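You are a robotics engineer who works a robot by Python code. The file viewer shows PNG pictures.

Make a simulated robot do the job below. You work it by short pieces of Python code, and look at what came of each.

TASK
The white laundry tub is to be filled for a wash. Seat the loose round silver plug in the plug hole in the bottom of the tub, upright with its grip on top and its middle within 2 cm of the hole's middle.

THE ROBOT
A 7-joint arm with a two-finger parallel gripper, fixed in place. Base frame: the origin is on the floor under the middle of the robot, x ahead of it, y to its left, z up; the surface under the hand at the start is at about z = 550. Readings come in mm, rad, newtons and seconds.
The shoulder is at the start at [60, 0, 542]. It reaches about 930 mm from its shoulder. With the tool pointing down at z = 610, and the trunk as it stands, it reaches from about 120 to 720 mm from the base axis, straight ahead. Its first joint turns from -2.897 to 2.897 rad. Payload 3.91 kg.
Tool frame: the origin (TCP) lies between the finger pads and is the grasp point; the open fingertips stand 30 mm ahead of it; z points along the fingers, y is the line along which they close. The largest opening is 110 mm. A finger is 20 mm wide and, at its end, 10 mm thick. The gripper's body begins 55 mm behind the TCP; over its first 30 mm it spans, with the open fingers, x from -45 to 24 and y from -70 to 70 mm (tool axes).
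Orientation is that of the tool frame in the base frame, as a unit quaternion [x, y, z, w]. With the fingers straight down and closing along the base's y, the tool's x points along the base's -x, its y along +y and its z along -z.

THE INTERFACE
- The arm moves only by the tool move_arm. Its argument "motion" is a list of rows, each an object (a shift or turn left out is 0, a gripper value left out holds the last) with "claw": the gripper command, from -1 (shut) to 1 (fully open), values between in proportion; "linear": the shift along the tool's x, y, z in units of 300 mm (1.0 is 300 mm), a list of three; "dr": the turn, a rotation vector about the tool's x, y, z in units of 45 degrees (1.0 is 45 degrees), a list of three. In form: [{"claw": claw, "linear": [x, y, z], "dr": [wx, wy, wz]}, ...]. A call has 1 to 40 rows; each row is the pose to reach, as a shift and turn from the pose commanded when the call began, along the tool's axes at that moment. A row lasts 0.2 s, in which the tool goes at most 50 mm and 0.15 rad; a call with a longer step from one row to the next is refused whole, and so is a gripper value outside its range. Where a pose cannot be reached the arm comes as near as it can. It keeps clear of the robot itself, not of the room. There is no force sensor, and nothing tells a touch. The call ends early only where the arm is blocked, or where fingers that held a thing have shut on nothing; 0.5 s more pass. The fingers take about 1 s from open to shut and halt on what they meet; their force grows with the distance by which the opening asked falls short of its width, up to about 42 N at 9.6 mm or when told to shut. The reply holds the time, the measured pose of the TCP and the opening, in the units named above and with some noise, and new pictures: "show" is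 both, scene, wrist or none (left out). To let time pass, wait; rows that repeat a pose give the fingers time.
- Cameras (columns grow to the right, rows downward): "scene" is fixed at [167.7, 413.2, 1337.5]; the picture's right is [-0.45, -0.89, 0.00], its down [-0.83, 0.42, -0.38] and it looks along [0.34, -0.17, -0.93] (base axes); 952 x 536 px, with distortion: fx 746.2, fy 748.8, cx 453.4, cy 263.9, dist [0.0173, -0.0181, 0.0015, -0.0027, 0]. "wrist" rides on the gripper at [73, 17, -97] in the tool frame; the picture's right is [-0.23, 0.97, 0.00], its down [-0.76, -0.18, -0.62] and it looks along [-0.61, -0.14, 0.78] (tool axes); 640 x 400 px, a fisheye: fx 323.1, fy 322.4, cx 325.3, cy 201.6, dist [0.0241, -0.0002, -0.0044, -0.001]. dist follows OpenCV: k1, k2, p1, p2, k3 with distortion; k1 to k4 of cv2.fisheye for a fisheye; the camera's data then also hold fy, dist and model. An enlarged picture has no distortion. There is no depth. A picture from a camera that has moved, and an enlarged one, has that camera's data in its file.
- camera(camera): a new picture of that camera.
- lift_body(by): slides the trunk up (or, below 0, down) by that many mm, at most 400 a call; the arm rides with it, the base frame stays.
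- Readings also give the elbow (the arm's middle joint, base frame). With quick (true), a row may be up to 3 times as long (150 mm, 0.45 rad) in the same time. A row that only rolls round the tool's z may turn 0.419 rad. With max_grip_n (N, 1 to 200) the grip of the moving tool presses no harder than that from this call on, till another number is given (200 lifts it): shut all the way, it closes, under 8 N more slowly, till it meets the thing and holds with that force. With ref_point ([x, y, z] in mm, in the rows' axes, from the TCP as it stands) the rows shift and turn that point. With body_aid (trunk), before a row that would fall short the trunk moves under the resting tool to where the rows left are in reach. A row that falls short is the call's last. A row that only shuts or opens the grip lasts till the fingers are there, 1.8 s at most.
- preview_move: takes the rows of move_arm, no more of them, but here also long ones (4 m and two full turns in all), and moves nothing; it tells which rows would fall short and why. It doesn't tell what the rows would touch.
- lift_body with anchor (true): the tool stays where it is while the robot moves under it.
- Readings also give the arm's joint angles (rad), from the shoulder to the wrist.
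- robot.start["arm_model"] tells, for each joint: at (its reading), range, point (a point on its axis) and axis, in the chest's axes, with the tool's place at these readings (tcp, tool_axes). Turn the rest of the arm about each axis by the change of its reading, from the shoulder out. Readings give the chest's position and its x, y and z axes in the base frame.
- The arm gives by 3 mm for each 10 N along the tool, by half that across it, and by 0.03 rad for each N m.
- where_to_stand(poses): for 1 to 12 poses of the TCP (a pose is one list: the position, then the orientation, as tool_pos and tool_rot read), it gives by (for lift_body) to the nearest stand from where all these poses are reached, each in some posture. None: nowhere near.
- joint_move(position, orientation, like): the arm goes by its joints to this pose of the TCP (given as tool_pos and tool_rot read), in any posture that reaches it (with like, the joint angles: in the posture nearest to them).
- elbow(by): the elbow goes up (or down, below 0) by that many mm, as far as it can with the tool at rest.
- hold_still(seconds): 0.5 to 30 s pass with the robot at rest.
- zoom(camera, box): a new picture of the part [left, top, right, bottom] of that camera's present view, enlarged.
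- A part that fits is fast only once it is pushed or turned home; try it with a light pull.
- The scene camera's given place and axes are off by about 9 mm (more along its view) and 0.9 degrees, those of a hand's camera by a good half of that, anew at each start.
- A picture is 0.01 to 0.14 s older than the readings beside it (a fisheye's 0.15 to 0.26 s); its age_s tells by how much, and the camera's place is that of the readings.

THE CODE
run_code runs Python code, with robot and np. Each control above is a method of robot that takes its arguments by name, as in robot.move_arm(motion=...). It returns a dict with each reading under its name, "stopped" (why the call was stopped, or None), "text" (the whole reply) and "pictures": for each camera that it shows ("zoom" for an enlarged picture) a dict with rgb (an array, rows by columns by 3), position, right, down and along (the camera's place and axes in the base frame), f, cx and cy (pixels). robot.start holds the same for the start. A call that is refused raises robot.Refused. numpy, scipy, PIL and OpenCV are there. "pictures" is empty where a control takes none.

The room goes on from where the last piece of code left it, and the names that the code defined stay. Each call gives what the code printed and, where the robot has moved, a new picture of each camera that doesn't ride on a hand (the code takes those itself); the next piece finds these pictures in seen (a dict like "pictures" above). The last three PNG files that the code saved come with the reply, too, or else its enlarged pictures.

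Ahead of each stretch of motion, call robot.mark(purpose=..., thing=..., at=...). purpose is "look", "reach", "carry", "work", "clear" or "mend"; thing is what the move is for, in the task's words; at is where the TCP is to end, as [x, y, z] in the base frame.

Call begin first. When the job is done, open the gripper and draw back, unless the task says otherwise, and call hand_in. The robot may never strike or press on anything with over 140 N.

Request:
begin()

```text
The code runs in /workdir/runs/start0.
t: 0.0
tool_pos: [455.3, 252.1, 850.4]
tool_rot: [-0.001, 1.0, -0.001, 0.0]
finger_gap: 109.7
joint angles: [-0.625, 0.363, -0.112, 0.78, 0.044, 1.998, 0.538]
elbow: [197.3, 95.1, 875.4]
trunk travel left (down, up): [-97.0, 93.0]
chest position: [1.1, 1.9, 542.1]
chest axes: [[1.0, 0.0, -0.0017], [0.0, 1.0, -0.0025], [0.0017, 0.0025, 1.0]]
at 0 s; pictures: scene
```

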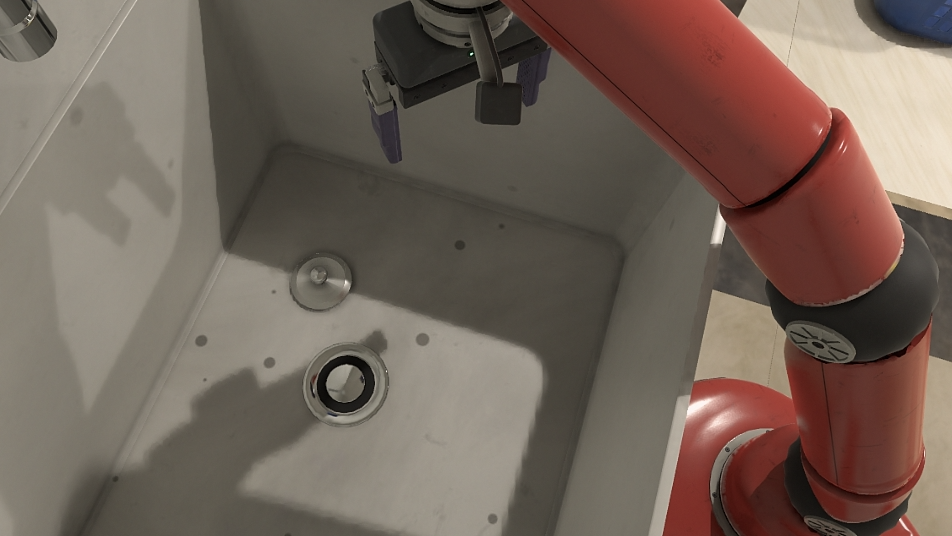

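```python
from PIL import Image
import cv2
print(robot.start.keys())
print(robot.start['text'])
print(robot.start['arm_model'])
z=robot.zoom(camera='scene',box=[250,230,450,440])
print(z['text'])
Image.fromarray(z['pictures']['zoom']['rgb']).save('z1.png')
w=robot.camera(camera='wrist')
print(w['text'])
p=w['pictures']['wrist']
print({k:v for k,v in p.items() if k!='rgb'})
Image.fromarray(p['rgb']).save('w0.png')
```

```text
dict_keys(['stopped', 'text', 't', 'tool_pos', 'tool_rot', 'finger_gap', 'joint angles', 'elbow', 'trunk travel left (down, up)', 'chest position', 'chest axes', 'pictures', 'arm_model'])
t: 0.0
tool_pos: [455.3, 252.1, 850.4]
tool_rot: [-0.001, 1.0, -0.001, 0.0]
finger_gap: 109.7
joint angles: [-0.625, 0.363, -0.112, 0.78, 0.044, 1.998, 0.538]
elbow: [197.3, 95.1, 875.4]
trunk travel left (down, up): [-97.0, 93.0]
chest position: [1.1, 1.9, 542.1]
chest axes: [[1.0, 0.0, -0.0017], [0.0, 1.0, -0.0025], [0.0017, 0.0025, 1.0]]
{'at': [-0.62535, 0.36285, -0.11135, 0.78016, 0.04398, 1.9984, 0.53843], 'range': [[-2.86234, 2.86234], [-1.46608, 2.05949], [-2.56563, 2.56563], [0.03491, 2.56563], [-2.86234, 2.86234], [-2.00713, 2.00713], [-3.00197, 3.00197]], 'point': [[59.3, -0.9, -167.2], [59.1, -1.4, 0.3], [91.2, 21.7, 105.4], [197.3, 92.9, 337.4], [269.1, 137.6, 418.2], [452.3, 247.0, 516.7], [452.5, 247.3, 446.7]], 'axis': [[0.0017, 0.0025, -1.0], [-0.5853, 0.8108, 0.001], [0.2862, 0.2055, 0.9359], [-0.4974, 0.8667, -0.0382], [0.7795, 0.4658, 0.4188], [-0.5136, 0.858, 0.0017], [0.003, 0.0038, -1.0]], 'slides': [False, False, False, False, False, False, False], 'tcp': [452.9, 247.8, 311.7], 'tool_axes': [[-1.0, -0.0011, -0.003], [-0.0011, 1.0, 0.0038], [0.003, 0.0038, -1.0]]}
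2.57 times; it has an f, cx and cy of its own
taken
{'position': array([382.5, 269.6, 946.5]), 'right': array([ 0.2261,  0.9741, -0.0017]), 'down': array([ 0.7616, -0.1757,  0.6237]), 'along': array([ 0.6073, -0.1423, -0.7817]), 'f': 323.1, 'cx': 325.3, 'cy': 201.6, 'fy': 322.4, 'dist': array([ 0.0241, -0.0002, -0.0044, -0.001 ]), 'model': 'fisheye', 'age_s': 0.176}
at 0 s; pictures: z1.png, w0.png
```

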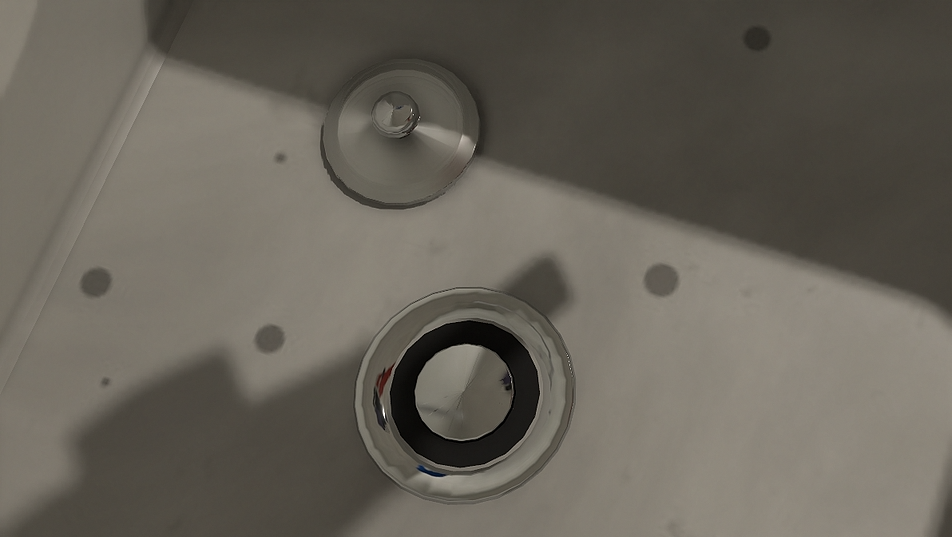

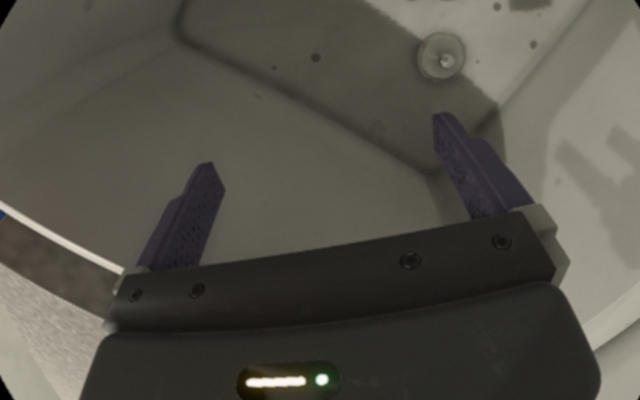

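```python
def ray(p,u,v):
    f=p['f'];fy=p.get('fy',f)
    K=np.array([[f,0,p['cx']],[0,fy,p['cy']],[0,0,1.]])
    pt=np.array([[[u,v]]],float)
    if p.get('dist') is None: x,y=(u-p['cx'])/f,(v-p['cy'])/fy
    elif p.get('model')=='fisheye': x,y=cv2.fisheye.undistortPoints(pt,K,np.array(p['dist'],float))[0,0]
    else: x,y=cv2.undistortPoints(pt,K,np.array(p['dist'],float))[0,0]
    d=np.array(p['right'])*x+np.array(p['down'])*y+np.array(p['along'])
    return np.array(p['position'],float),d/np.linalg.norm(d)
def tri(rs):
    A=np.zeros((3,3));b=np.zeros(3)
    for o,d in rs:
        M=np.eye(3)-np.outer(d,d);A+=M;b+=M@o
    X=np.linalg.solve(A,b)
    return X,[float(np.linalg.norm(np.cross(X-o,d))) for o,d in rs]
def onz(r,z):
    o,d=r;return o+d*(z-o[2])/d[2]
np.set_printoptions(precision=1,suppress=True)
S0=robot.start['pictures']['scene'];W0=p
print({k:v for k,v in S0.items() if k!='rgb'})
for n,a,b in [('plug',(321,281),(441,56)),('knob',(318,274),(446,61)),('s1',(460,245),(315.5,57.5)),('s2',(501,226.5),(274.5,67.5)),('s3',(201,341),(533,44.5)),('s4',(269,362.5),(497,7)),('s5',(273.5,292),(473,80))]:
    print(n,tri([ray(S0,*a),ray(W0,*b)]),onz(ray(S0,*a),550),onz(ray(W0,*b),550))
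print('hole',onz(ray(S0,346,384),550))
z1=robot.zoom(camera='scene',box=[275,241,365,321])['pictures']['zoom']
z2=robot.zoom(camera='wrist',box=[391,22,491,92])['pictures']['zoom']
z3=robot.zoom(camera='scene',box=[296,334,396,434])['pictures']['zoom']
for i,q in enumerate([z1,z2,z3]): Image.fromarray(q['rgb']).save(f'z{i}.png');print({k:v for k,v in q.items() if k!='rgb'})
```

```text
{'position': array([ 167.7,  413.2, 1337.5]), 'right': array([-0.5, -0.9,  0. ]), 'down': array([-0.8,  0.4, -0.4]), 'along': array([ 0.3, -0.2, -0.9]), 'f': 746.2, 'cx': 453.4, 'cy': 263.9, 'fy': 748.8, 'dist': array([ 0., -0.,  0., -0.,  0.]), 'model': 'radial', 'age_s': 0.031}
plug (array([514.7, 407.4, 508.5]), [7.345724038224956, 7.345724038224842]) [504.3 410.4 550. ] [495.8 391.  550. ]
knob (array([516.8, 407.6, 527.3]), [6.719050369081531, 6.719050369081353]) [513.7 410.1 550. ] [503.3 397.1 550. ]
s1 (array([479.5, 239.5, 522.9]), [6.620038152830382, 6.6200381528302925]) [473.  250.4 550. ] [469.5 236.5 550. ]
s2 (array([472.3, 189.5, 545.4]), [6.496703784771215, 6.4967037847712605]) [472.4 197.1 550. ] [469.4 184.3 550. ]
s3 (array([510.5, 559.5, 505.6]), [6.669337027229335, 6.669337027229222]) [498.8 553.9 550. ] [491.7 527.1 550. ]
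s4 (array([450.6, 498. , 509.4]), [6.890398144076947, 6.890398144077095]) [443.  496.9 550. ] [438.7 473.  550. ]
s5 (array([563.1, 469.7, 458.1]), [5.8431963673464855, 5.8431963673465015]) [516.1 462.8 550. ] [534.1 433.6 550. ]
hole [383.9 432.3 550. ]
{'position': array([ 167.7,  413.2, 1337.5]), 'right': array([-0.5, -0.9,  0. ]), 'down': array([-0.8,  0.4, -0.4]), 'along': array([ 0.3, -0.2, -0.9]), 'f': 5025.3, 'cx': 1372.1, 'cy': 153.9, 'age_s': 0.031}
{'position': array([382.5, 269.6, 946.5]), 'right': array([ 0.2,  1. , -0. ]), 'down': array([ 0.8, -0.2,  0.6]), 'along': array([ 0.6, -0.1, -0.8]), 'f': 1543.7, 'cx': -329.8, 'cy': 1122.2, 'age_s': 0.176}
{'position': array([ 167.7,  413.2, 1337.5]), 'right': array([-0.5, -0.9,  0. ]), 'down': array([-0.8,  0.4, -0.4]), 'along': array([ 0.3, -0.2, -0.9]), 'f': 4027.1, 'cx': 1053.6, 'cy': -375.7, 'age_s': 0.031}
at 0 s; pictures: z0.png, z1.png, z2.png
```

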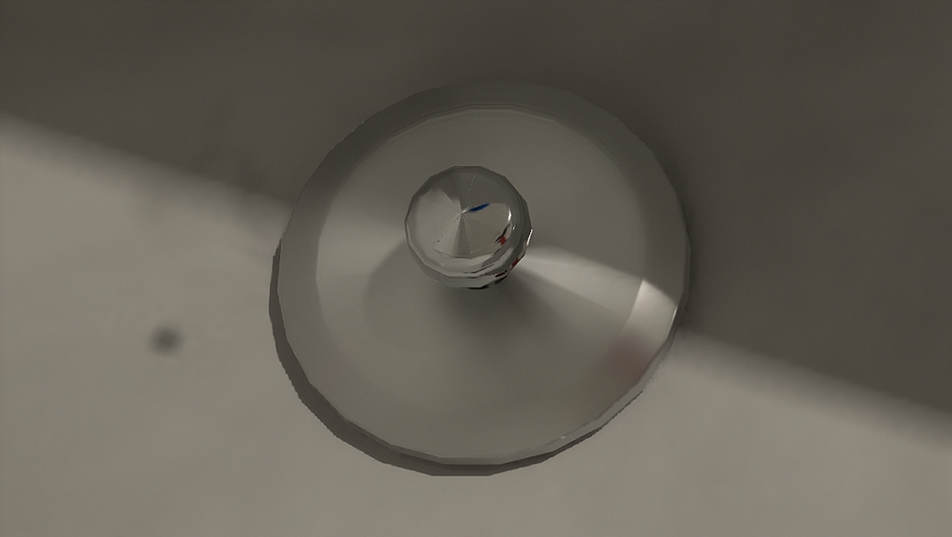

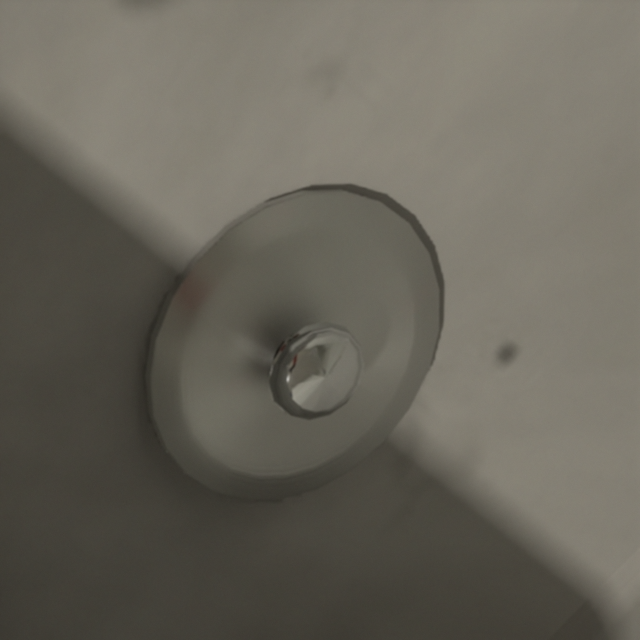

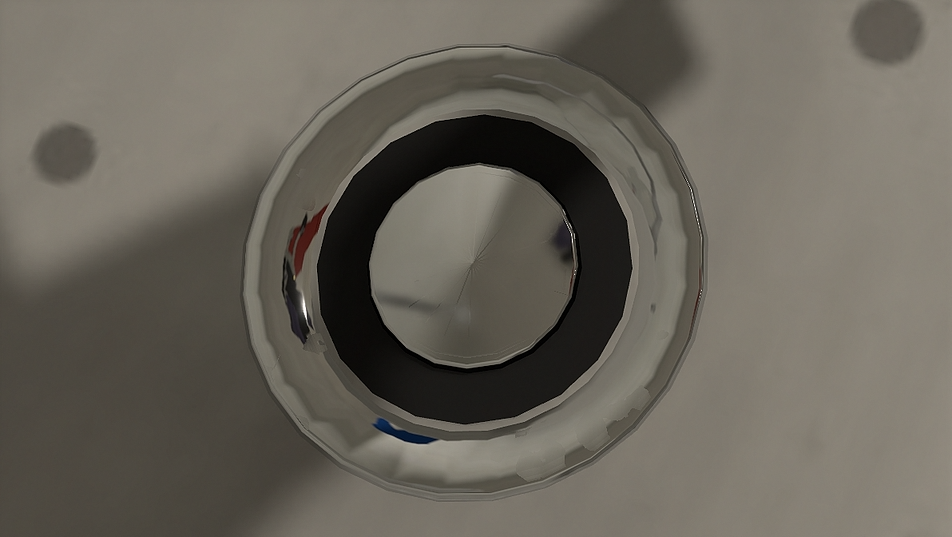

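```python
from scipy.spatial.transform import Rotation as R, Slerp
Zs_plug,Zw_plug0,Zs_hole=z1,z2,z3
for n,a in [('far corner',(281,143)),('near corner',(628,243)),('far edge',(222,248)),('far edge2',(82,530)),('near edge',(555,530))]:
    print(n,onz(ray(S0,*a),550))
for zz in (750,800,850,900):
    print(zz,[onz(ray(S0,*a),zz) for a in [(712,240),(650,530),(724,245),(664,530),(140,0),(0,210)]])
    print('  w',[onz(ray(W0,*a),zz) for a in [(2,205),(60,240),(120,270)]])
for zz in (950,1000,1050,1100): print('tap',onz(ray(S0,28,42),zz))
print(tri([ray(z1,462,213),ray(z2,326,372)]))
a=robot.zoom(camera='scene',box=[0,0,300,240])['pictures']['zoom'];Image.fromarray(a['rgb']).save('a.png')
a=robot.zoom(camera='scene',box=[330,0,630,180])['pictures']['zoom'];Image.fromarray(a['rgb']).save('b.png');Zs_hand=a
Image.fromarray(W0['rgb']).resize((1280,800),Image.LANCZOS).save('c.png')
```

```text
far corner [691.8 383.5 550. ]
near corner [387.8  76.  550. ]
far edge [592.7 495.5 550. ]
far edge2 [368.2 722.7 550. ]
near edge [155.9 305.7 550. ]
750 [array([301.7,  95.4, 750. ]), array([127.1, 270.1, 750. ]), array([293.1,  88.9, 750. ]), array([122.5, 260.8, 750. ]), array([773.1, 453.9, 750. ]), array([605.5, 633.5, 750. ])]
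  w [array([ 454.1, -140.6,  750. ]), array([521.8, -74.3, 750. ]), array([579.6, -15.2, 750. ])]
800 [array([290.3, 122.5, 800. ]), array([130.6, 282.2, 800. ]), array([282.5, 116.5, 800. ]), array([126.3, 273.8, 800. ]), array([721.5, 450.5, 800. ]), array([568.3, 614.8, 800. ])]
  w [array([435.9, -36.2, 800. ]), array([486.4,  13.2, 800. ]), array([529.5,  57.3, 800. ])]
850 [array([278.9, 149.5, 850. ]), array([134. , 294.4, 850. ]), array([271.8, 144.1, 850. ]), array([130.2, 286.7, 850. ]), array([670., 447., 850.]), array([531., 596., 850.])]
  w [array([417.7,  68.1, 850. ]), array([450.9, 100.7, 850. ]), array([479.3, 129.7, 850. ])]
900 [array([267.5, 176.6, 900. ]), array([137.5, 306.6, 900. ]), array([261.1, 171.7, 900. ]), array([134. , 299.7, 900. ]), array([618.5, 443.5, 900. ]), array([493.8, 577.3, 900. ])]
  w [array([399.4, 172.5, 900. ]), array([415.5, 188.2, 900. ]), array([429.2, 202.2, 900. ])]
tap [566.3 513.6 950. ]
tap [ 514.9  500.6 1000. ]
tap [ 463.5  487.7 1050. ]
tap [ 412.   474.7 1100. ]
(array([514.4, 407.3, 536.7]), [6.307364471950856, 6.307364471950828])
at 0 s; pictures: a.png, b.png, c.png
```

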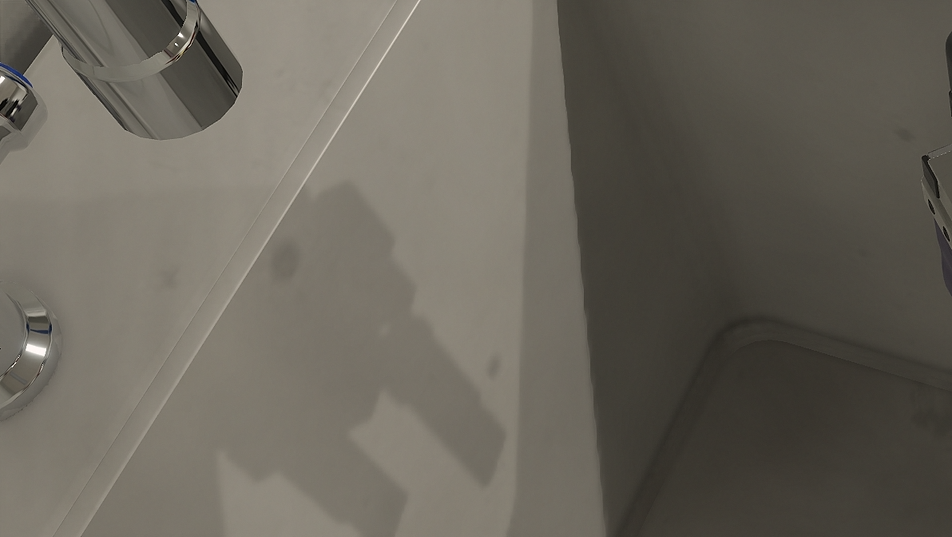

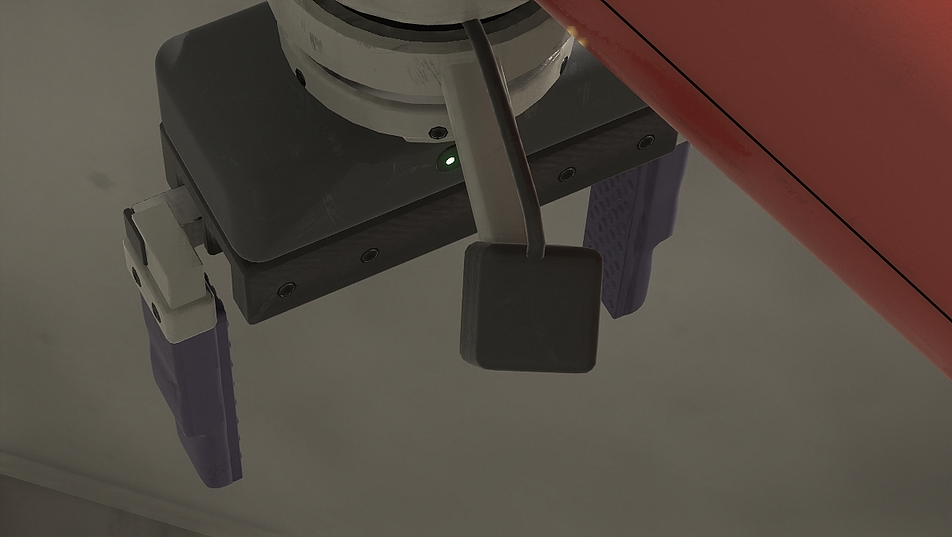

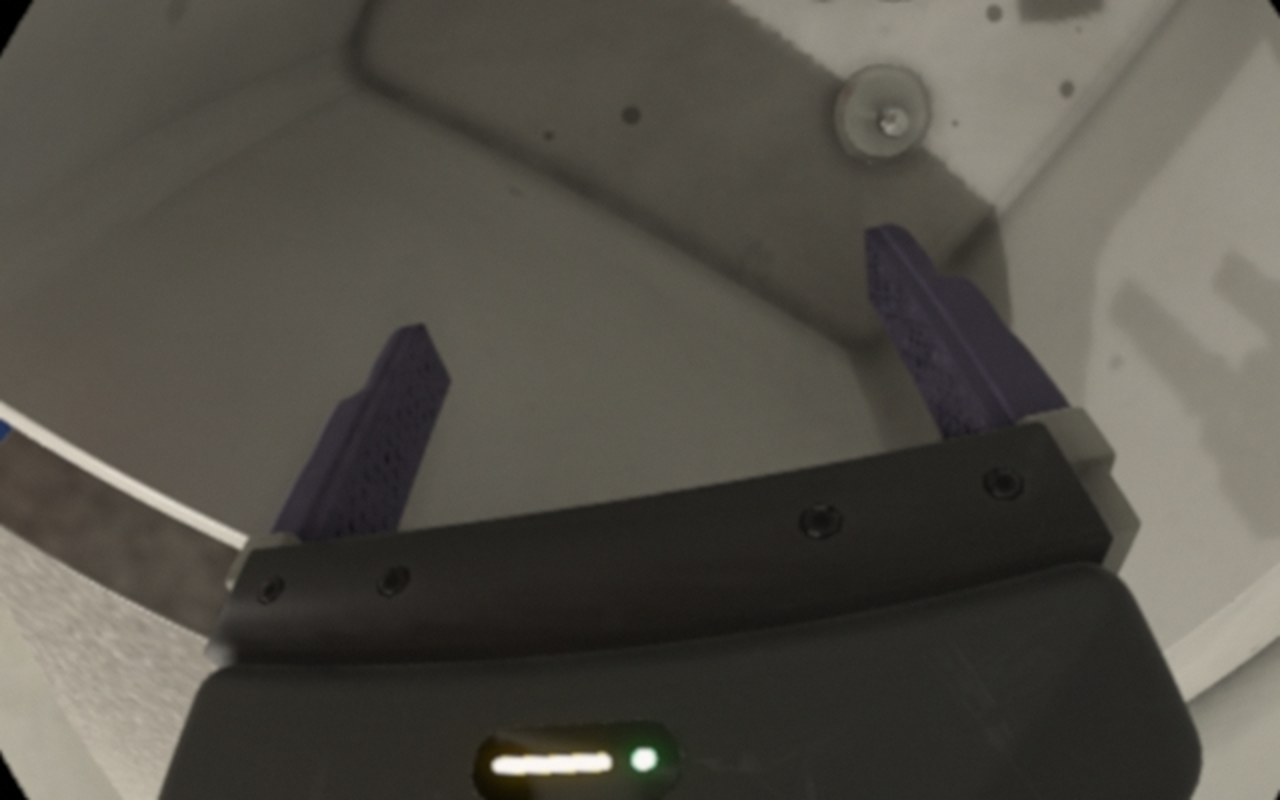

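```python
Za=robot.zoom(camera='scene',box=[600,0,952,260])['pictures']['zoom'];Image.fromarray(Za['rgb']).save('a.png')
Zb=robot.zoom(camera='scene',box=[520,180,952,536])['pictures']['zoom'];Image.fromarray(Zb['rgb']).save('b.png')
Zc=robot.zoom(camera='wrist',box=[0,0,260,330])['pictures']['zoom'];Image.fromarray(Zc['rgb']).save('c.png')
for q in (Za,Zb,Zc):print({k:v for k,v in q.items() if k!='rgb'})
```

```text
{'position': array([ 167.7,  413.2, 1337.5]), 'right': array([-0.5, -0.9,  0. ]), 'down': array([-0.8,  0.4, -0.4]), 'along': array([ 0.3, -0.2, -0.9]), 'f': 1541.2, 'cx': -82.9, 'cy': 544.7, 'age_s': 0.031}
{'position': array([ 167.7,  413.2, 1337.5]), 'right': array([-0.5, -0.9,  0. ]), 'down': array([-0.8,  0.4, -0.4]), 'along': array([ 0.3, -0.2, -0.9]), 'f': 1130.3, 'cx': 193.0, 'cy': 127.2, 'age_s': 0.031}
{'position': array([382.5, 269.6, 946.5]), 'right': array([ 0.2,  1. , -0. ]), 'down': array([ 0.8, -0.2,  0.6]), 'along': array([ 0.6, -0.1, -0.8]), 'f': 228.2, 'cx': 489.2, 'cy': 489.2, 'age_s': 0.176}
at 0 s; pictures: a.png, b.png, c.png
```

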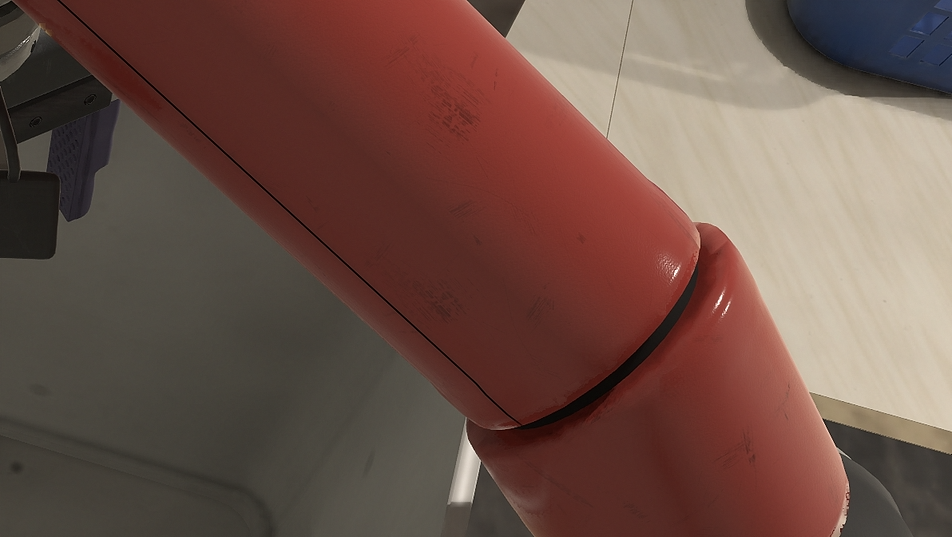

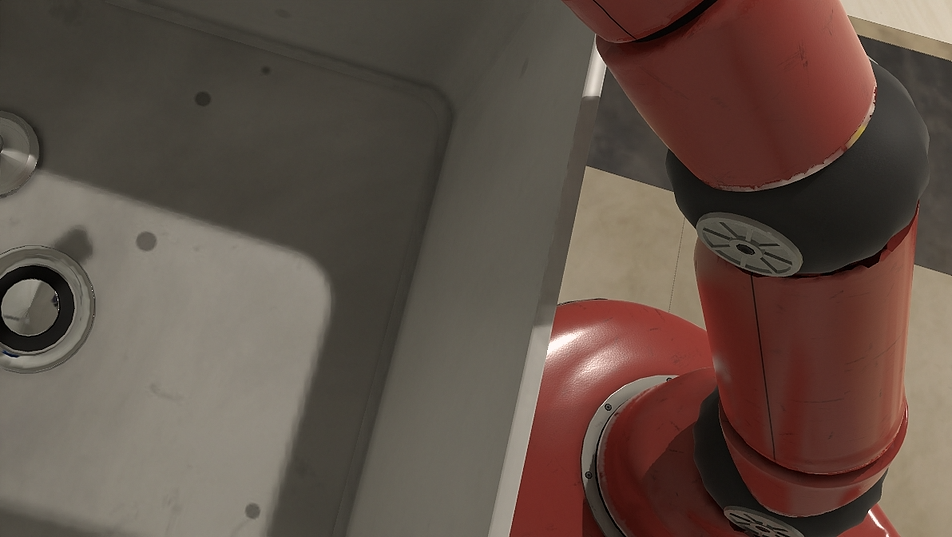

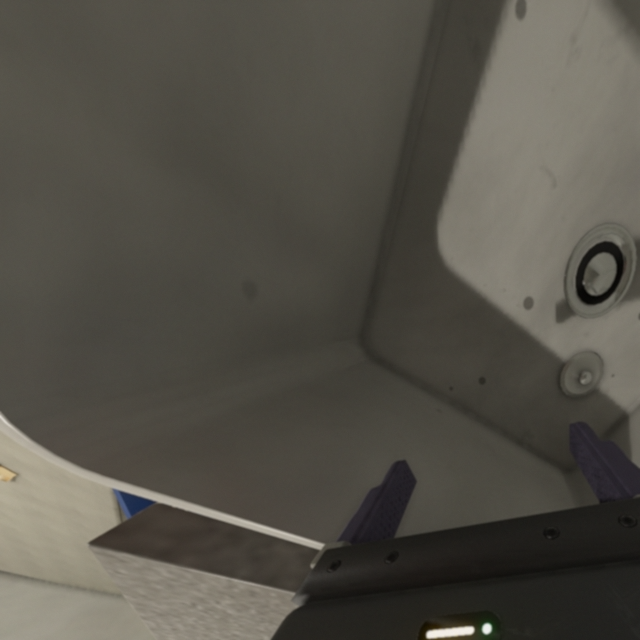

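```python
s2=np.sqrt(.5)
def uv(X): return np.array([(X[0]+X[1])*s2,(X[1]-X[0])*s2,X[2]])
for zz in (780,800,820,840,860):
    print(zz,'scene',[uv(onz(ray(Zb,*a),zz)) for a in [(583,96),(599,98),(490,530),(511,530)]])
    print('   wrist',[uv(onz(ray(Zc,*a),zz))[:2] for a in [(0,410),(20,431),(50,450),(85,468),(150,491),(320,543)]])
print('bottom wrist',[uv(onz(ray(Zc,*a),550)) for a in [(437,0),(362,335),(368,353),(565,470)]])
print('bottom scene',[uv(onz(ray(Zb,*a),550)) for a in [(347,530),(455,110),(440,87),(150,8)]])
print('hole',tri([ray(Zc,601,270),ray(z3,475,272)]),onz(ray(Zc,601,270),550),onz(ray(z3,475,272),550))
print('wall spot',tri([ray(Zc,250,290),ray(Zb,523,67)]),uv(tri([ray(Zc,250,290),ray(Zb,523,67)])[0]))
print('spot',tri([ray(Zc,520,9),ray(Zb,253,511)]))
print('spot',tri([ray(Zc,528,303),ray(Zb,146,241)]))
Zd=robot.zoom(camera='wrist',box=[400,0,640,400])['pictures']['zoom'];Image.fromarray(Zd['rgb']).save('c.png')
```

```text
780 scene [array([ 288. , -126.2,  780. ]), array([ 279.6, -127.7,  780. ]), array([287.6, 105.9, 780. ]), array([278.3, 102.9, 780. ])]
   wrist [array([ 187.5, -319.9]), array([ 190.8, -337.2]), array([ 202.4, -349.5]), array([ 219.7, -359.5]), array([ 261.2, -364. ]), array([ 407.8, -363.3])]
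800 scene [array([ 292.4, -115.5,  800. ]), array([ 284.3, -116.9,  800. ]), array([292. , 108.3, 800. ]), array([283. , 105.4, 800. ])]
   wrist [array([ 220.4, -291.1]), array([ 223.2, -306.2]), array([ 233.5, -317.1]), array([ 248.7, -325.9]), array([ 285.2, -329.9]), array([ 414.2, -329.3])]
820 scene [array([ 296.8, -104.7,  820. ]), array([ 289. , -106.1,  820. ]), array([296.4, 110.8, 820. ]), array([287.8, 107.9, 820. ])]
   wrist [array([ 253.2, -262.2]), array([ 255.7, -275.3]), array([ 264.6, -284.7]), array([ 277.7, -292.3]), array([ 309.3, -295.7]), array([ 420.6, -295.2])]
840 scene [array([301.2, -93.9, 840. ]), array([293.7, -95.3, 840. ]), array([300.8, 113.2, 840. ]), array([292.6, 110.5, 840. ])]
   wrist [array([ 286.1, -233.4]), array([ 288.2, -244.4]), array([ 295.7, -252.3]), array([ 306.7, -258.7]), array([ 333.3, -261.6]), array([ 427. , -261.2])]
860 scene [array([305.6, -83.2, 860. ]), array([298.4, -84.5, 860. ]), array([305.2, 115.6, 860. ]), array([297.3, 113. , 860. ])]
   wrist [array([ 319. , -204.5]), array([ 320.7, -213.5]), array([ 326.7, -219.9]), array([ 335.7, -225.1]), array([ 357.3, -227.5]), array([ 433.4, -227.1])]
bottom wrist [array([320.1,  64.2, 550. ]), array([ 321.2, -204.2,  550. ]), array([ 334.1, -222.7,  550. ]), array([ 734.6, -221.7,  550. ])]
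bottom scene [array([326. , 107.3, 550. ]), array([ 327.3, -208.1,  550. ]), array([ 342.5, -223.2,  550. ]), array([ 575.2, -218.5,  550. ])]
hole (array([384. , 428.6, 525.1]), [7.584166433250755, 7.5841664332507825]) [378.6 414.2 550. ] [383.4 432.7 550. ]
wall spot (array([335.1, 110. , 735.2]), [1.3173414290587544, 1.3173414290587009]) [ 314.7 -159.2  735.2]
spot (array([190.8, 348. , 523.6]), [6.7212815647430375, 6.721281564743055])
spot (array([395.1, 330.1, 520.5]), [7.08243880314264, 7.082438803142643])
at 0 s; pictures: c.png
```

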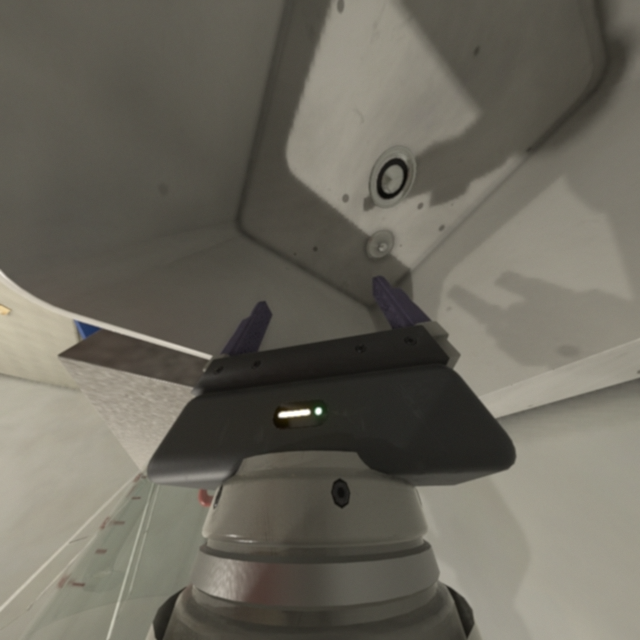

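```python
AM=robot.start['arm_model']
q0=np.array(AM['at']);PT=np.array(AM['point']);AX=np.array(AM['axis']);AX/=np.linalg.norm(AX,axis=1)[:,None]
def fk(q,chest,cax=None):
    cax=np.array(robot.start['chest axes'] if cax is None else cax)
    Rm=cax.T.copy();t=np.array(chest,float);P=[];A=[]
    for i in range(7):
        P.append(Rm@PT[i]+t);A.append(Rm@AX[i])
        Ri=R.from_rotvec(AX[i]*(q[i]-q0[i])).as_matrix()
        t=t+Rm@(PT[i]-Ri@PT[i]);Rm=Rm@Ri
    return np.array(P),np.array(A),Rm@np.array(AM['tcp'])+t,Rm@np.array(AM['tool_axes']).T
def proj(p,X):
    X=np.atleast_2d(X)-np.array(p['position']);C=np.stack([X@p['right'],X@p['down'],X@p['along']],1)
    f=p['f'];K=np.array([[f,0,p['cx']],[0,p.get('fy',f),p['cy']],[0,0,1.]])
    if p.get('dist') is None: return (C/C[:,2:])@K.T[:,:2]
    if p.get('model')=='fisheye': return cv2.fisheye.projectPoints(C[None],np.zeros(3),np.zeros(3),K,np.array(p['dist'],float))[0][0]
    return cv2.projectPoints(C,np.zeros(3),np.zeros(3),K,np.array(p['dist'],float))[0][:,0]
P,A,T,Rt=fk(q0,robot.start['chest position']);print(P,T)
im=S0['rgb'].copy()
im=cv2.copyMakeBorder(im,0,120,0,80,cv2.BORDER_CONSTANT)
def circ(c,a,r):
    e=np.cross(a,[0.3,0.5,0.1]);e/=np.linalg.norm(e);g=np.cross(a,e);th=np.linspace(0,2*np.pi,60)
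    return c+r*(np.outer(np.cos(th),e)+np.outer(np.sin(th),g))
def draw(im,p,X,col): cv2.polylines(im,[np.round(proj(p,X)).astype(np.int32)],False,col,1,cv2.LINE_AA)
draw(im,S0,P[:6],(0,255,0))
draw(im,S0,circ(P[4],A[4],40),(0,255,255));draw(im,S0,circ(P[4]+A[4]*80,A[4],40),(0,255,255))
draw(im,S0,circ(P[2],A[2],50),(0,255,255))
d=P[3]-S0['position'];d/=np.linalg.norm(d);draw(im,S0,circ(P[3],d,50),(255,255,0))
draw(im,S0,circ(P[3]+A[3]*48,A[3],22),(255,0,255))
d=P[3]-P[2];d/=np.linalg.norm(d)
for s in (.4,.7):draw(im,S0,circ(P[2]+(P[3]-P[2])*s,d,45),(255,255,255))
Image.fromarray(im[:,500:]).resize((1064,1312)).save('a.png')
```

```text
[[  60.1    0.6  374.8]
 [  60.2    0.5  542.3]
 [  92.5   23.9  647.3]
 [ 199.    95.6  878.9]
 [ 270.9  140.5  959.5]
 [ 454.3  250.2 1057.4]
 [ 454.4  250.3  987.4]] [454.5 250.5 852.4]
at 0 s; pictures: a.png
```

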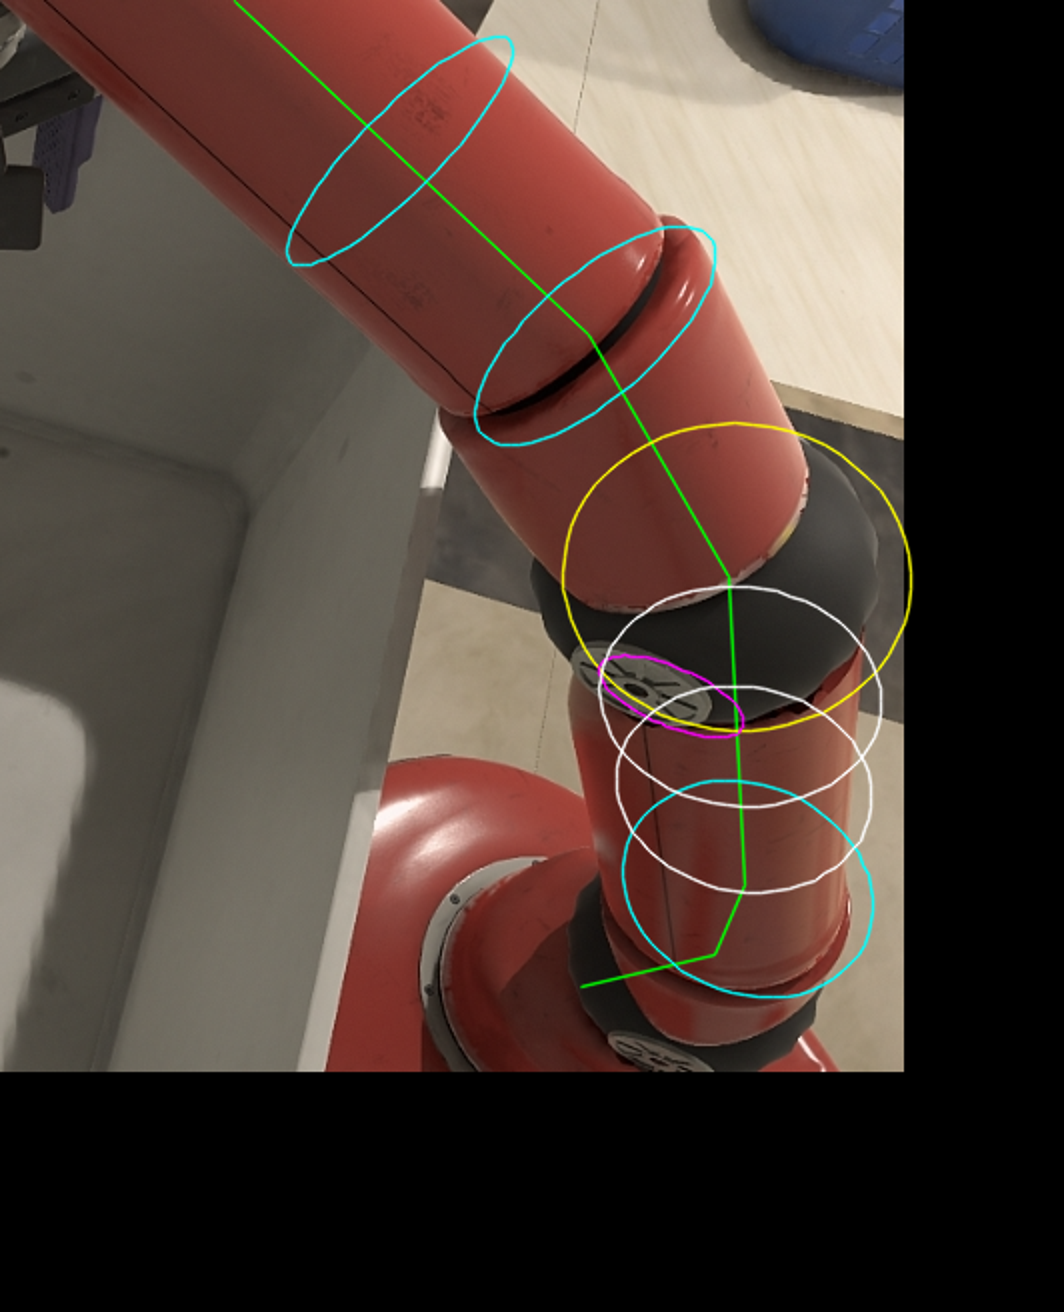

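```python
from scipy.optimize import least_squares
Rdown=R.from_quat([0,1,0,0])
def ori(yaw,tilt):  # tilt>0: fingers point away from the robot, wrist nearer
    return R.from_euler('z',yaw,degrees=True)*R.from_euler('y',-tilt,degrees=True)*Rdown
lo,hi=np.array(AM['range']).T
def ik(pos,Ro,chest,qi,q2=0.):
    def f(q):
        P,A,T,Rt=fk(q,chest)
        return np.r_[T-pos,300*(R.from_matrix(Rt)*Ro.inv()).as_rotvec(),20*(q[2]-q2)]
    r=least_squares(f,np.clip(qi,lo+1e-3,hi-1e-3),bounds=(lo,hi));return r.x,np.linalg.norm(r.fun[:6])
def clear(P,ur=(282,300),zr=850):
    out=[]
    for a,b,r in [(1,2,52),(2,3,48),(3,3,51),(3,4,44),(4,5,41)]:
        X=np.array([uv(P[a]+(P[b]-P[a])*s) for s in np.linspace(0,1,40)])
        sl=np.clip(zr-X[:,2],0,None)*0.085
        du=np.maximum(np.maximum(ur[0]+sl-X[:,0],X[:,0]-ur[1]-sl),0);dz=np.clip(X[:,2]-zr,0,None)
        out.append(np.hypot(du,dz).min()-r)
    return np.array(out)
for lift in (60,90):
  for tilt in (0,10,15,20,25,30):
    ch=np.array(robot.start['chest position'])+[0,0,lift]
    for n,tip in [('plug',[498,394,568]),('hole',[379,417,560])]:
        Ro=ori(45,tilt);pos=np.array(tip)-30*Ro.apply([0,0,1])
        q,e=ik(pos,Ro,ch,q0);P=fk(q,ch)[0]
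        print(lift,tilt,n,np.round(q,2).tolist(),round(e,1),uv(P[3]),clear(P))
```

```text
60 0 plug [-0.73, 0.63, 0.0, 1.29, 0.0, 1.23, -0.05] 0.0 [292.9 -55.4 883.3] [134.6 -32.4 -17.7 -10.7  73.2]
60 0 hole [-0.92, 0.46, 0.0, 1.59, 0.0, 1.09, 0.13] 0.0 [241.5 -15.7 920.9] [150.1  25.5  30.6  17.3  36.6]
60 10 plug [-0.73, 0.52, 0.0, 1.48, 0.01, 0.97, -0.06] 0.0 [260.5 -54.5 909.1] [144.5   5.2  11.9  10.9  49.2]
60 10 hole [-0.93, 0.36, 0.0, 1.75, -0.03, 0.85, 0.16] 0.0 [210.2 -18.  938.6] [159.6  57.7  63.   23.1  25.3]
60 15 plug [-0.73, 0.47, 0.0, 1.58, 0.02, 0.83, -0.07] 0.0 [245.7 -54.1 919.1] [149.   21.5  27.1  16.6  39.6]
60 15 hole [-0.93, 0.32, 0.0, 1.83, -0.06, 0.73, 0.19] 0.0 [195.9 -19.1 945.4] [163.9  71.6  77.5  22.7  18.5]
60 20 plug [-0.72, 0.43, 0.0, 1.66, 0.03, 0.7, -0.08] 0.0 [232.1 -53.8 927.5] [153.1  35.9  41.2  19.3  31.5]
60 20 hole [-0.94, 0.28, 0.0, 1.91, -0.09, 0.61, 0.22] 0.0 [182.9 -20.1 951. ] [167.8  83.9  90.5  23.5  10. ]
60 25 plug [-0.72, 0.39, 0.0, 1.75, 0.05, 0.57, -0.1] 0.0 [219.9 -53.4 934.2] [156.7  48.3  53.6  19.2  25. ]
60 25 hole [-0.95, 0.25, 0.0, 1.98, -0.15, 0.48, 0.28] 0.0 [171.4 -21.  955.4] [171.2  94.5 101.8  23.4  -0.1]
60 30 plug [-0.72, 0.36, 0.0, 1.83, 0.08, 0.44, -0.13] 0.0 [209.5 -53.2 939.6] [159.9  58.7  64.3  16.7  18. ]
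60 30 hole [-0.96, 0.22, 0.0, 2.05, -0.24, 0.36, 0.38] 0.0 [161.8 -21.7 958.8] [174.1 103.1 111.2  23.2 -11.4]
90 0 plug [-0.73, 0.65, 0.0, 1.33, 0.0, 1.16, -0.05] 0.0 [299.5 -55.8 907.3] [130.1 -19.4   6.3  13.1  84.3]
90 0 hole [-0.92, 0.49, 0.0, 1.63, 0.0, 1.02, 0.13] 0.0 [251.5 -14.4 944.3] [144.5  32.4  48.1  37.2  53.2]
90 10 plug [-0.73, 0.55, 0.0, 1.53, 0.01, 0.89, -0.06] 0.0 [269.3 -55.  932.7] [139.3  14.4  32.7  32.2  64. ]
90 10 hole [-0.93, 0.4, 0.0, 1.79, -0.04, 0.78, 0.17] 0.0 [222.2 -16.2 962.2] [153.4  61.   76.1  40.7  42. ]
90 15 plug [-0.73, 0.5, 0.0, 1.62, 0.02, 0.76, -0.07] 0.0 [255.6 -54.7 942.5] [143.4  28.7  45.2  36.8  55.9]
90 15 hole [-0.93, 0.36, 0.0, 1.87, -0.06, 0.65, 0.19] 0.0 [209.  -17.1 969.1] [157.4  73.2  88.6  39.2  34.3]
90 20 plug [-0.72, 0.46, 0.0, 1.7, 0.04, 0.63, -0.09] 0.0 [243.2 -54.4 950.7] [147.2  41.2  56.9  38.4  48.8]
90 20 hole [-0.94, 0.33, 0.0, 1.94, -0.11, 0.53, 0.24] 0.0 [197.3 -17.8 974.7] [160.9  83.7  99.7  38.5  24.9]
90 25 plug [-0.72, 0.43, 0.0, 1.78, 0.06, 0.49, -0.11] 0.0 [232.3 -54.2 957.3] [150.4  51.8  67.2  37.4  42.3]
90 25 hole [-0.95, 0.3, 0.0, 2.02, -0.18, 0.4, 0.31] 0.0 [187.2 -18.4 979.1] [163.9  92.6 109.2  38.1  14.2]
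90 30 plug [-0.72, 0.4, 0.0, 1.86, 0.1, 0.36, -0.15] 0.0 [223.2 -54.1 962.4] [153.2  60.4  75.9  34.1  34.6]
90 30 hole [-0.96, 0.27, 0.0, 2.09, -0.32, 0.28, 0.45] 0.0 [179.  -18.7 982.4] [166.4  99.5 116.7  36.5   2.6]
at 0 s; pictures: none, as the robot has not moved
```

```python
def rows_for(p0,R0,poses,claws):
    rows=[]
    for (pp,Rr),c in zip(poses,claws):
        r={'linear':(R0.inv().apply(np.array(pp)-p0)/300).tolist(),'dr':((R0.inv()*Rr).as_rotvec()/(np.pi/4)).tolist()}
        if c is not None:r['claw']=float(c)
        rows.append(r)
    return rows
def ease(n): 
    t=np.arange(1,n+1)/n;return 0.5-0.5*np.cos(np.pi*t)
def line(p0,R0,p1,R1,n):
    sl=Slerp([0,1],R.concatenate([R0,R1]))
    return [(p0+(np.array(p1)-p0)*s,sl(min(s,1.))) for s in ease(n)]
def state(r):
    return np.array(r['tool_pos']),R.from_quat(r['tool_rot'])
def rep(r):
    print(r['text']);P=fk(r['joint angles'],r['chest position'],r['chest axes'])[0];print('clear',clear(P))
RG=ori(45,16);ZG=RG.apply([0,0,1])
pre=np.array([498,395,665.])-30*ZG
robot.mark(purpose='reach',thing='silver plug',at=(np.array([498,395,570.])-30*ZG).tolist())
r=robot.lift_body(by=90,anchor=True);rep(r)
p0,R0=state(r)
poses=line(p0,R0,pre,RG,12)
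q=np.array(r['joint angles'])
for pp,Rr in poses:
    q,e=ik(pp,Rr,r['chest position'],q);P=fk(q,r['chest position'])[0];print(pp,P[5],clear(P))
print(robot.preview_move(motion=rows_for(p0,R0,poses,[None]*12))['text'])
```

```text
t: 1.9
tool_pos: [455.7, 252.3, 850.0]
tool_rot: [-0.001, 1.0, -0.001, 0.0]
finger_gap: 109.7
joint angles: [-0.642, 0.244, -0.105, 1.232, 0.026, 1.667, 0.543]
elbow: [163.3, 72.8, 985.0]
trunk travel left (down, up): [-187.0, 3.0]
chest position: [0.5, 1.7, 630.8]
chest axes: [[1.0, 0.0, -0.0016], [0.0, 1.0, -0.0024], [0.0016, 0.0024, 1.0]]
clear [170.2 108.5 126.1 127.  143. ]
[456.3 254.6 847.3] [ 455.4  254.6 1052.3] [169.9 107.4 124.7 125.1 141. ]
[458.1 261.5 839.5] [ 454.6  260.2 1044.5] [169.5 106.4 123.6 123.2 138.2]
[461.  272.3 827.1] [ 453.3  268.9 1032. ] [168.9 104.6 121.6 119.8 133.7]
[464.8 286.5 811. ] [ 451.9  279.9 1015.4] [167.8 101.5 118.3 114.8 127.3]
[469.2 303.  792.1] [450.6 292.2 996. ] [166.2  97.  113.4 108.2 119.2]
[473.9 320.7 771.9] [449.7 304.8 974.9] [164.2  91.1 107.1 100.5 110.4]
[478.6 338.4 751.7] [449.4 316.9 953.5] [161.7  84.   99.5  92.2 101.7]
[483.  354.9 732.9] [449.7 327.7 933.3] [159.1  76.3  91.4  84.1  93.9]
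[486.8 369.1 716.7] [450.4 336.7 915.8] [156.6  68.8  83.7  76.9  87.4]
[489.7 380.  704.3] [451.3 343.5 902.3] [154.6  62.5  77.3  71.2  82.6]
[491.5 386.8 696.5] [451.9 347.7 893.8] [153.2  58.3  73.   67.7  79.8]
[492.2 389.2 693.8] [452.2 349.2 890.9] [152.8  56.8  71.6  66.4  78.9]
every row is in reach
at 2 s; pictures: scene
```

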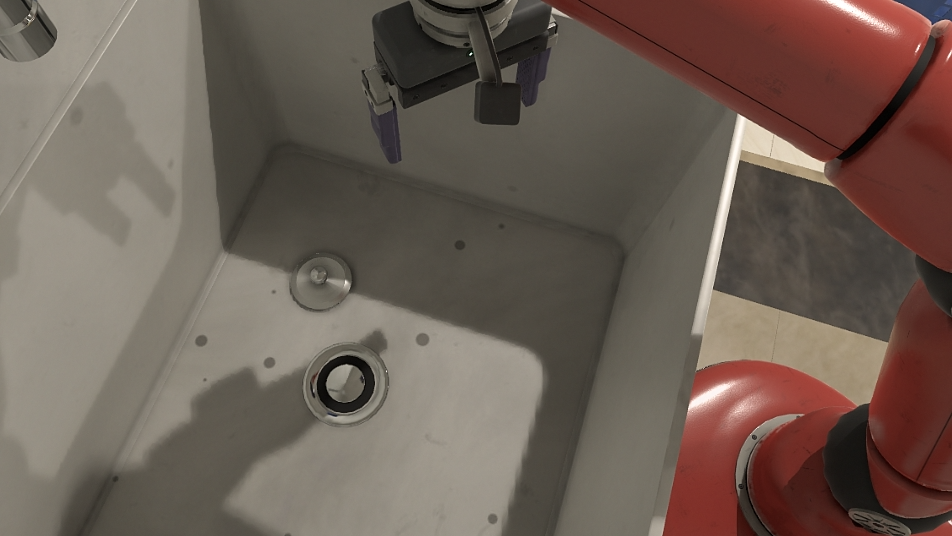

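```python
pre=np.array([497,394,645.])-30*ZG
poses=line(p0,R0,pre,RG,12)
r=robot.move_arm(motion=rows_for(p0,R0,poses,[0.0]*12),show='wrist');rep(r)
cmd=(pre,RG)
W1=robot.camera(camera='wrist')['pictures']['wrist'];r1=r
Image.fromarray(W1['rgb']).resize((1280,800),Image.LANCZOS).save('a.png')
print(state(r)[0]-pre,(state(r)[1]*RG.inv()).as_rotvec(degrees=True))
```

```text
t: 4.8
tool_pos: [490.9, 387.7, 673.9]
tool_rot: [-0.379, 0.915, 0.055, 0.129]
finger_gap: 54.3
joint angles: [-0.667, 0.41, 0.08, 1.524, -0.017, 0.923, -0.042]
elbow: [201.9, 117.2, 961.2]
joints allow a turn about the tool's z of: [3.665, -3.665]
trunk travel left (down, up): [-187.0, 3.0]
chest position: [0.7, 2.0, 630.8]
chest axes: [[1.0, 0.0, -0.0018], [0.0, 1.0, -0.0029], [0.0018, 0.0029, 1.0]]
clear [152.7  57.1  71.8  62.8  72.8]
[-0.3 -0.5  0.1] [0.2 0.  0. ]
at 5 s; pictures: scene, a.png
```

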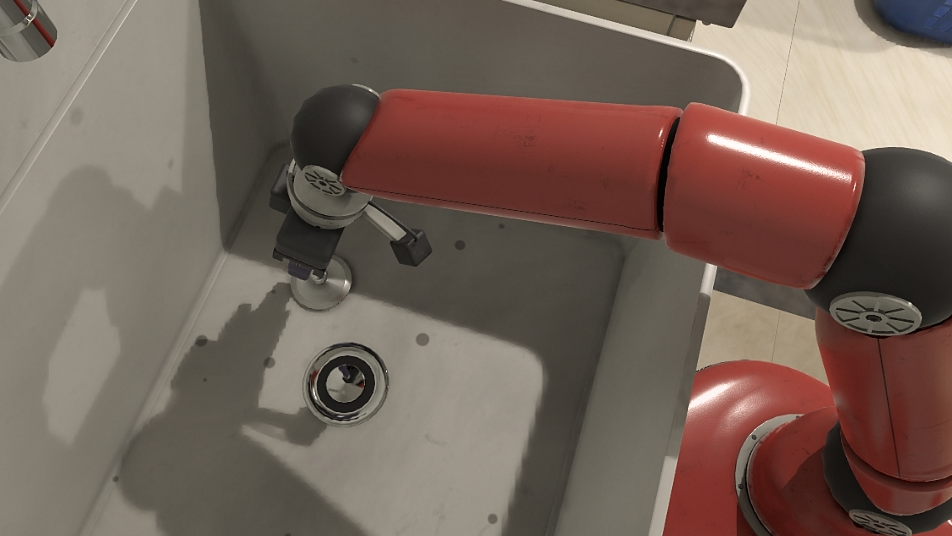

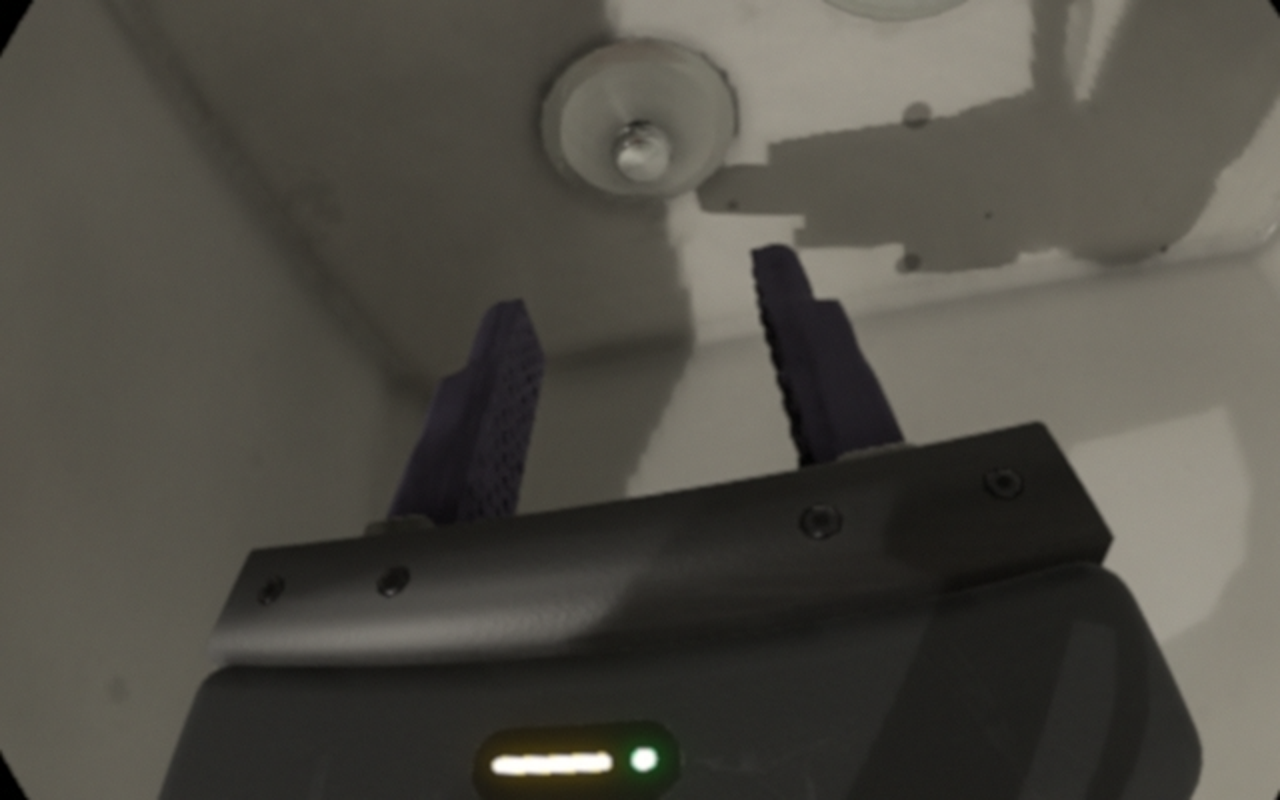

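```python
Zw_plug1=robot.zoom(camera='wrist',box=[260,5,385,115])['pictures']['zoom'];Image.fromarray(Zw_plug1['rgb']).save('a.png')
Zw_f1=robot.zoom(camera='wrist',box=[200,90,460,270])['pictures']['zoom'];Image.fromarray(Zw_f1['rgb']).save('b.png')
Zw_h1=robot.zoom(camera='wrist',box=[300,0,560,20])['pictures']['zoom'];Image.fromarray(Zw_h1['rgb']).save('c.png')
for q in (Zw_plug1,Zw_f1,Zw_h1):print({k:v for k,v in q.items() if k!='rgb'})
```

```text
{'position': array([410.7, 332.2, 746.7]), 'right': array([-0.5,  0.8,  0.1]), 'down': array([0.5, 0.3, 0.8]), 'along': array([ 0.7,  0.5, -0.6]), 'f': 1439.7, 'cx': 334.3, 'cy': 1022.6, 'age_s': 0.184}
{'position': array([410.7, 332.2, 746.7]), 'right': array([-0.5,  0.8,  0.1]), 'down': array([0.5, 0.3, 0.8]), 'along': array([ 0.7,  0.5, -0.6]), 'f': 724.9, 'cx': 306.9, 'cy': 375.4, 'age_s': 0.184}
{'position': array([410.7, 332.2, 746.7]), 'right': array([-0.5,  0.8,  0.1]), 'down': array([0.5, 0.3, 0.8]), 'along': array([ 0.7,  0.5, -0.6]), 'f': 565.7, 'cx': 50.4, 'cy': 750.9, 'age_s': 0.184}
at 5 s; pictures: a.png, b.png, c.png
```

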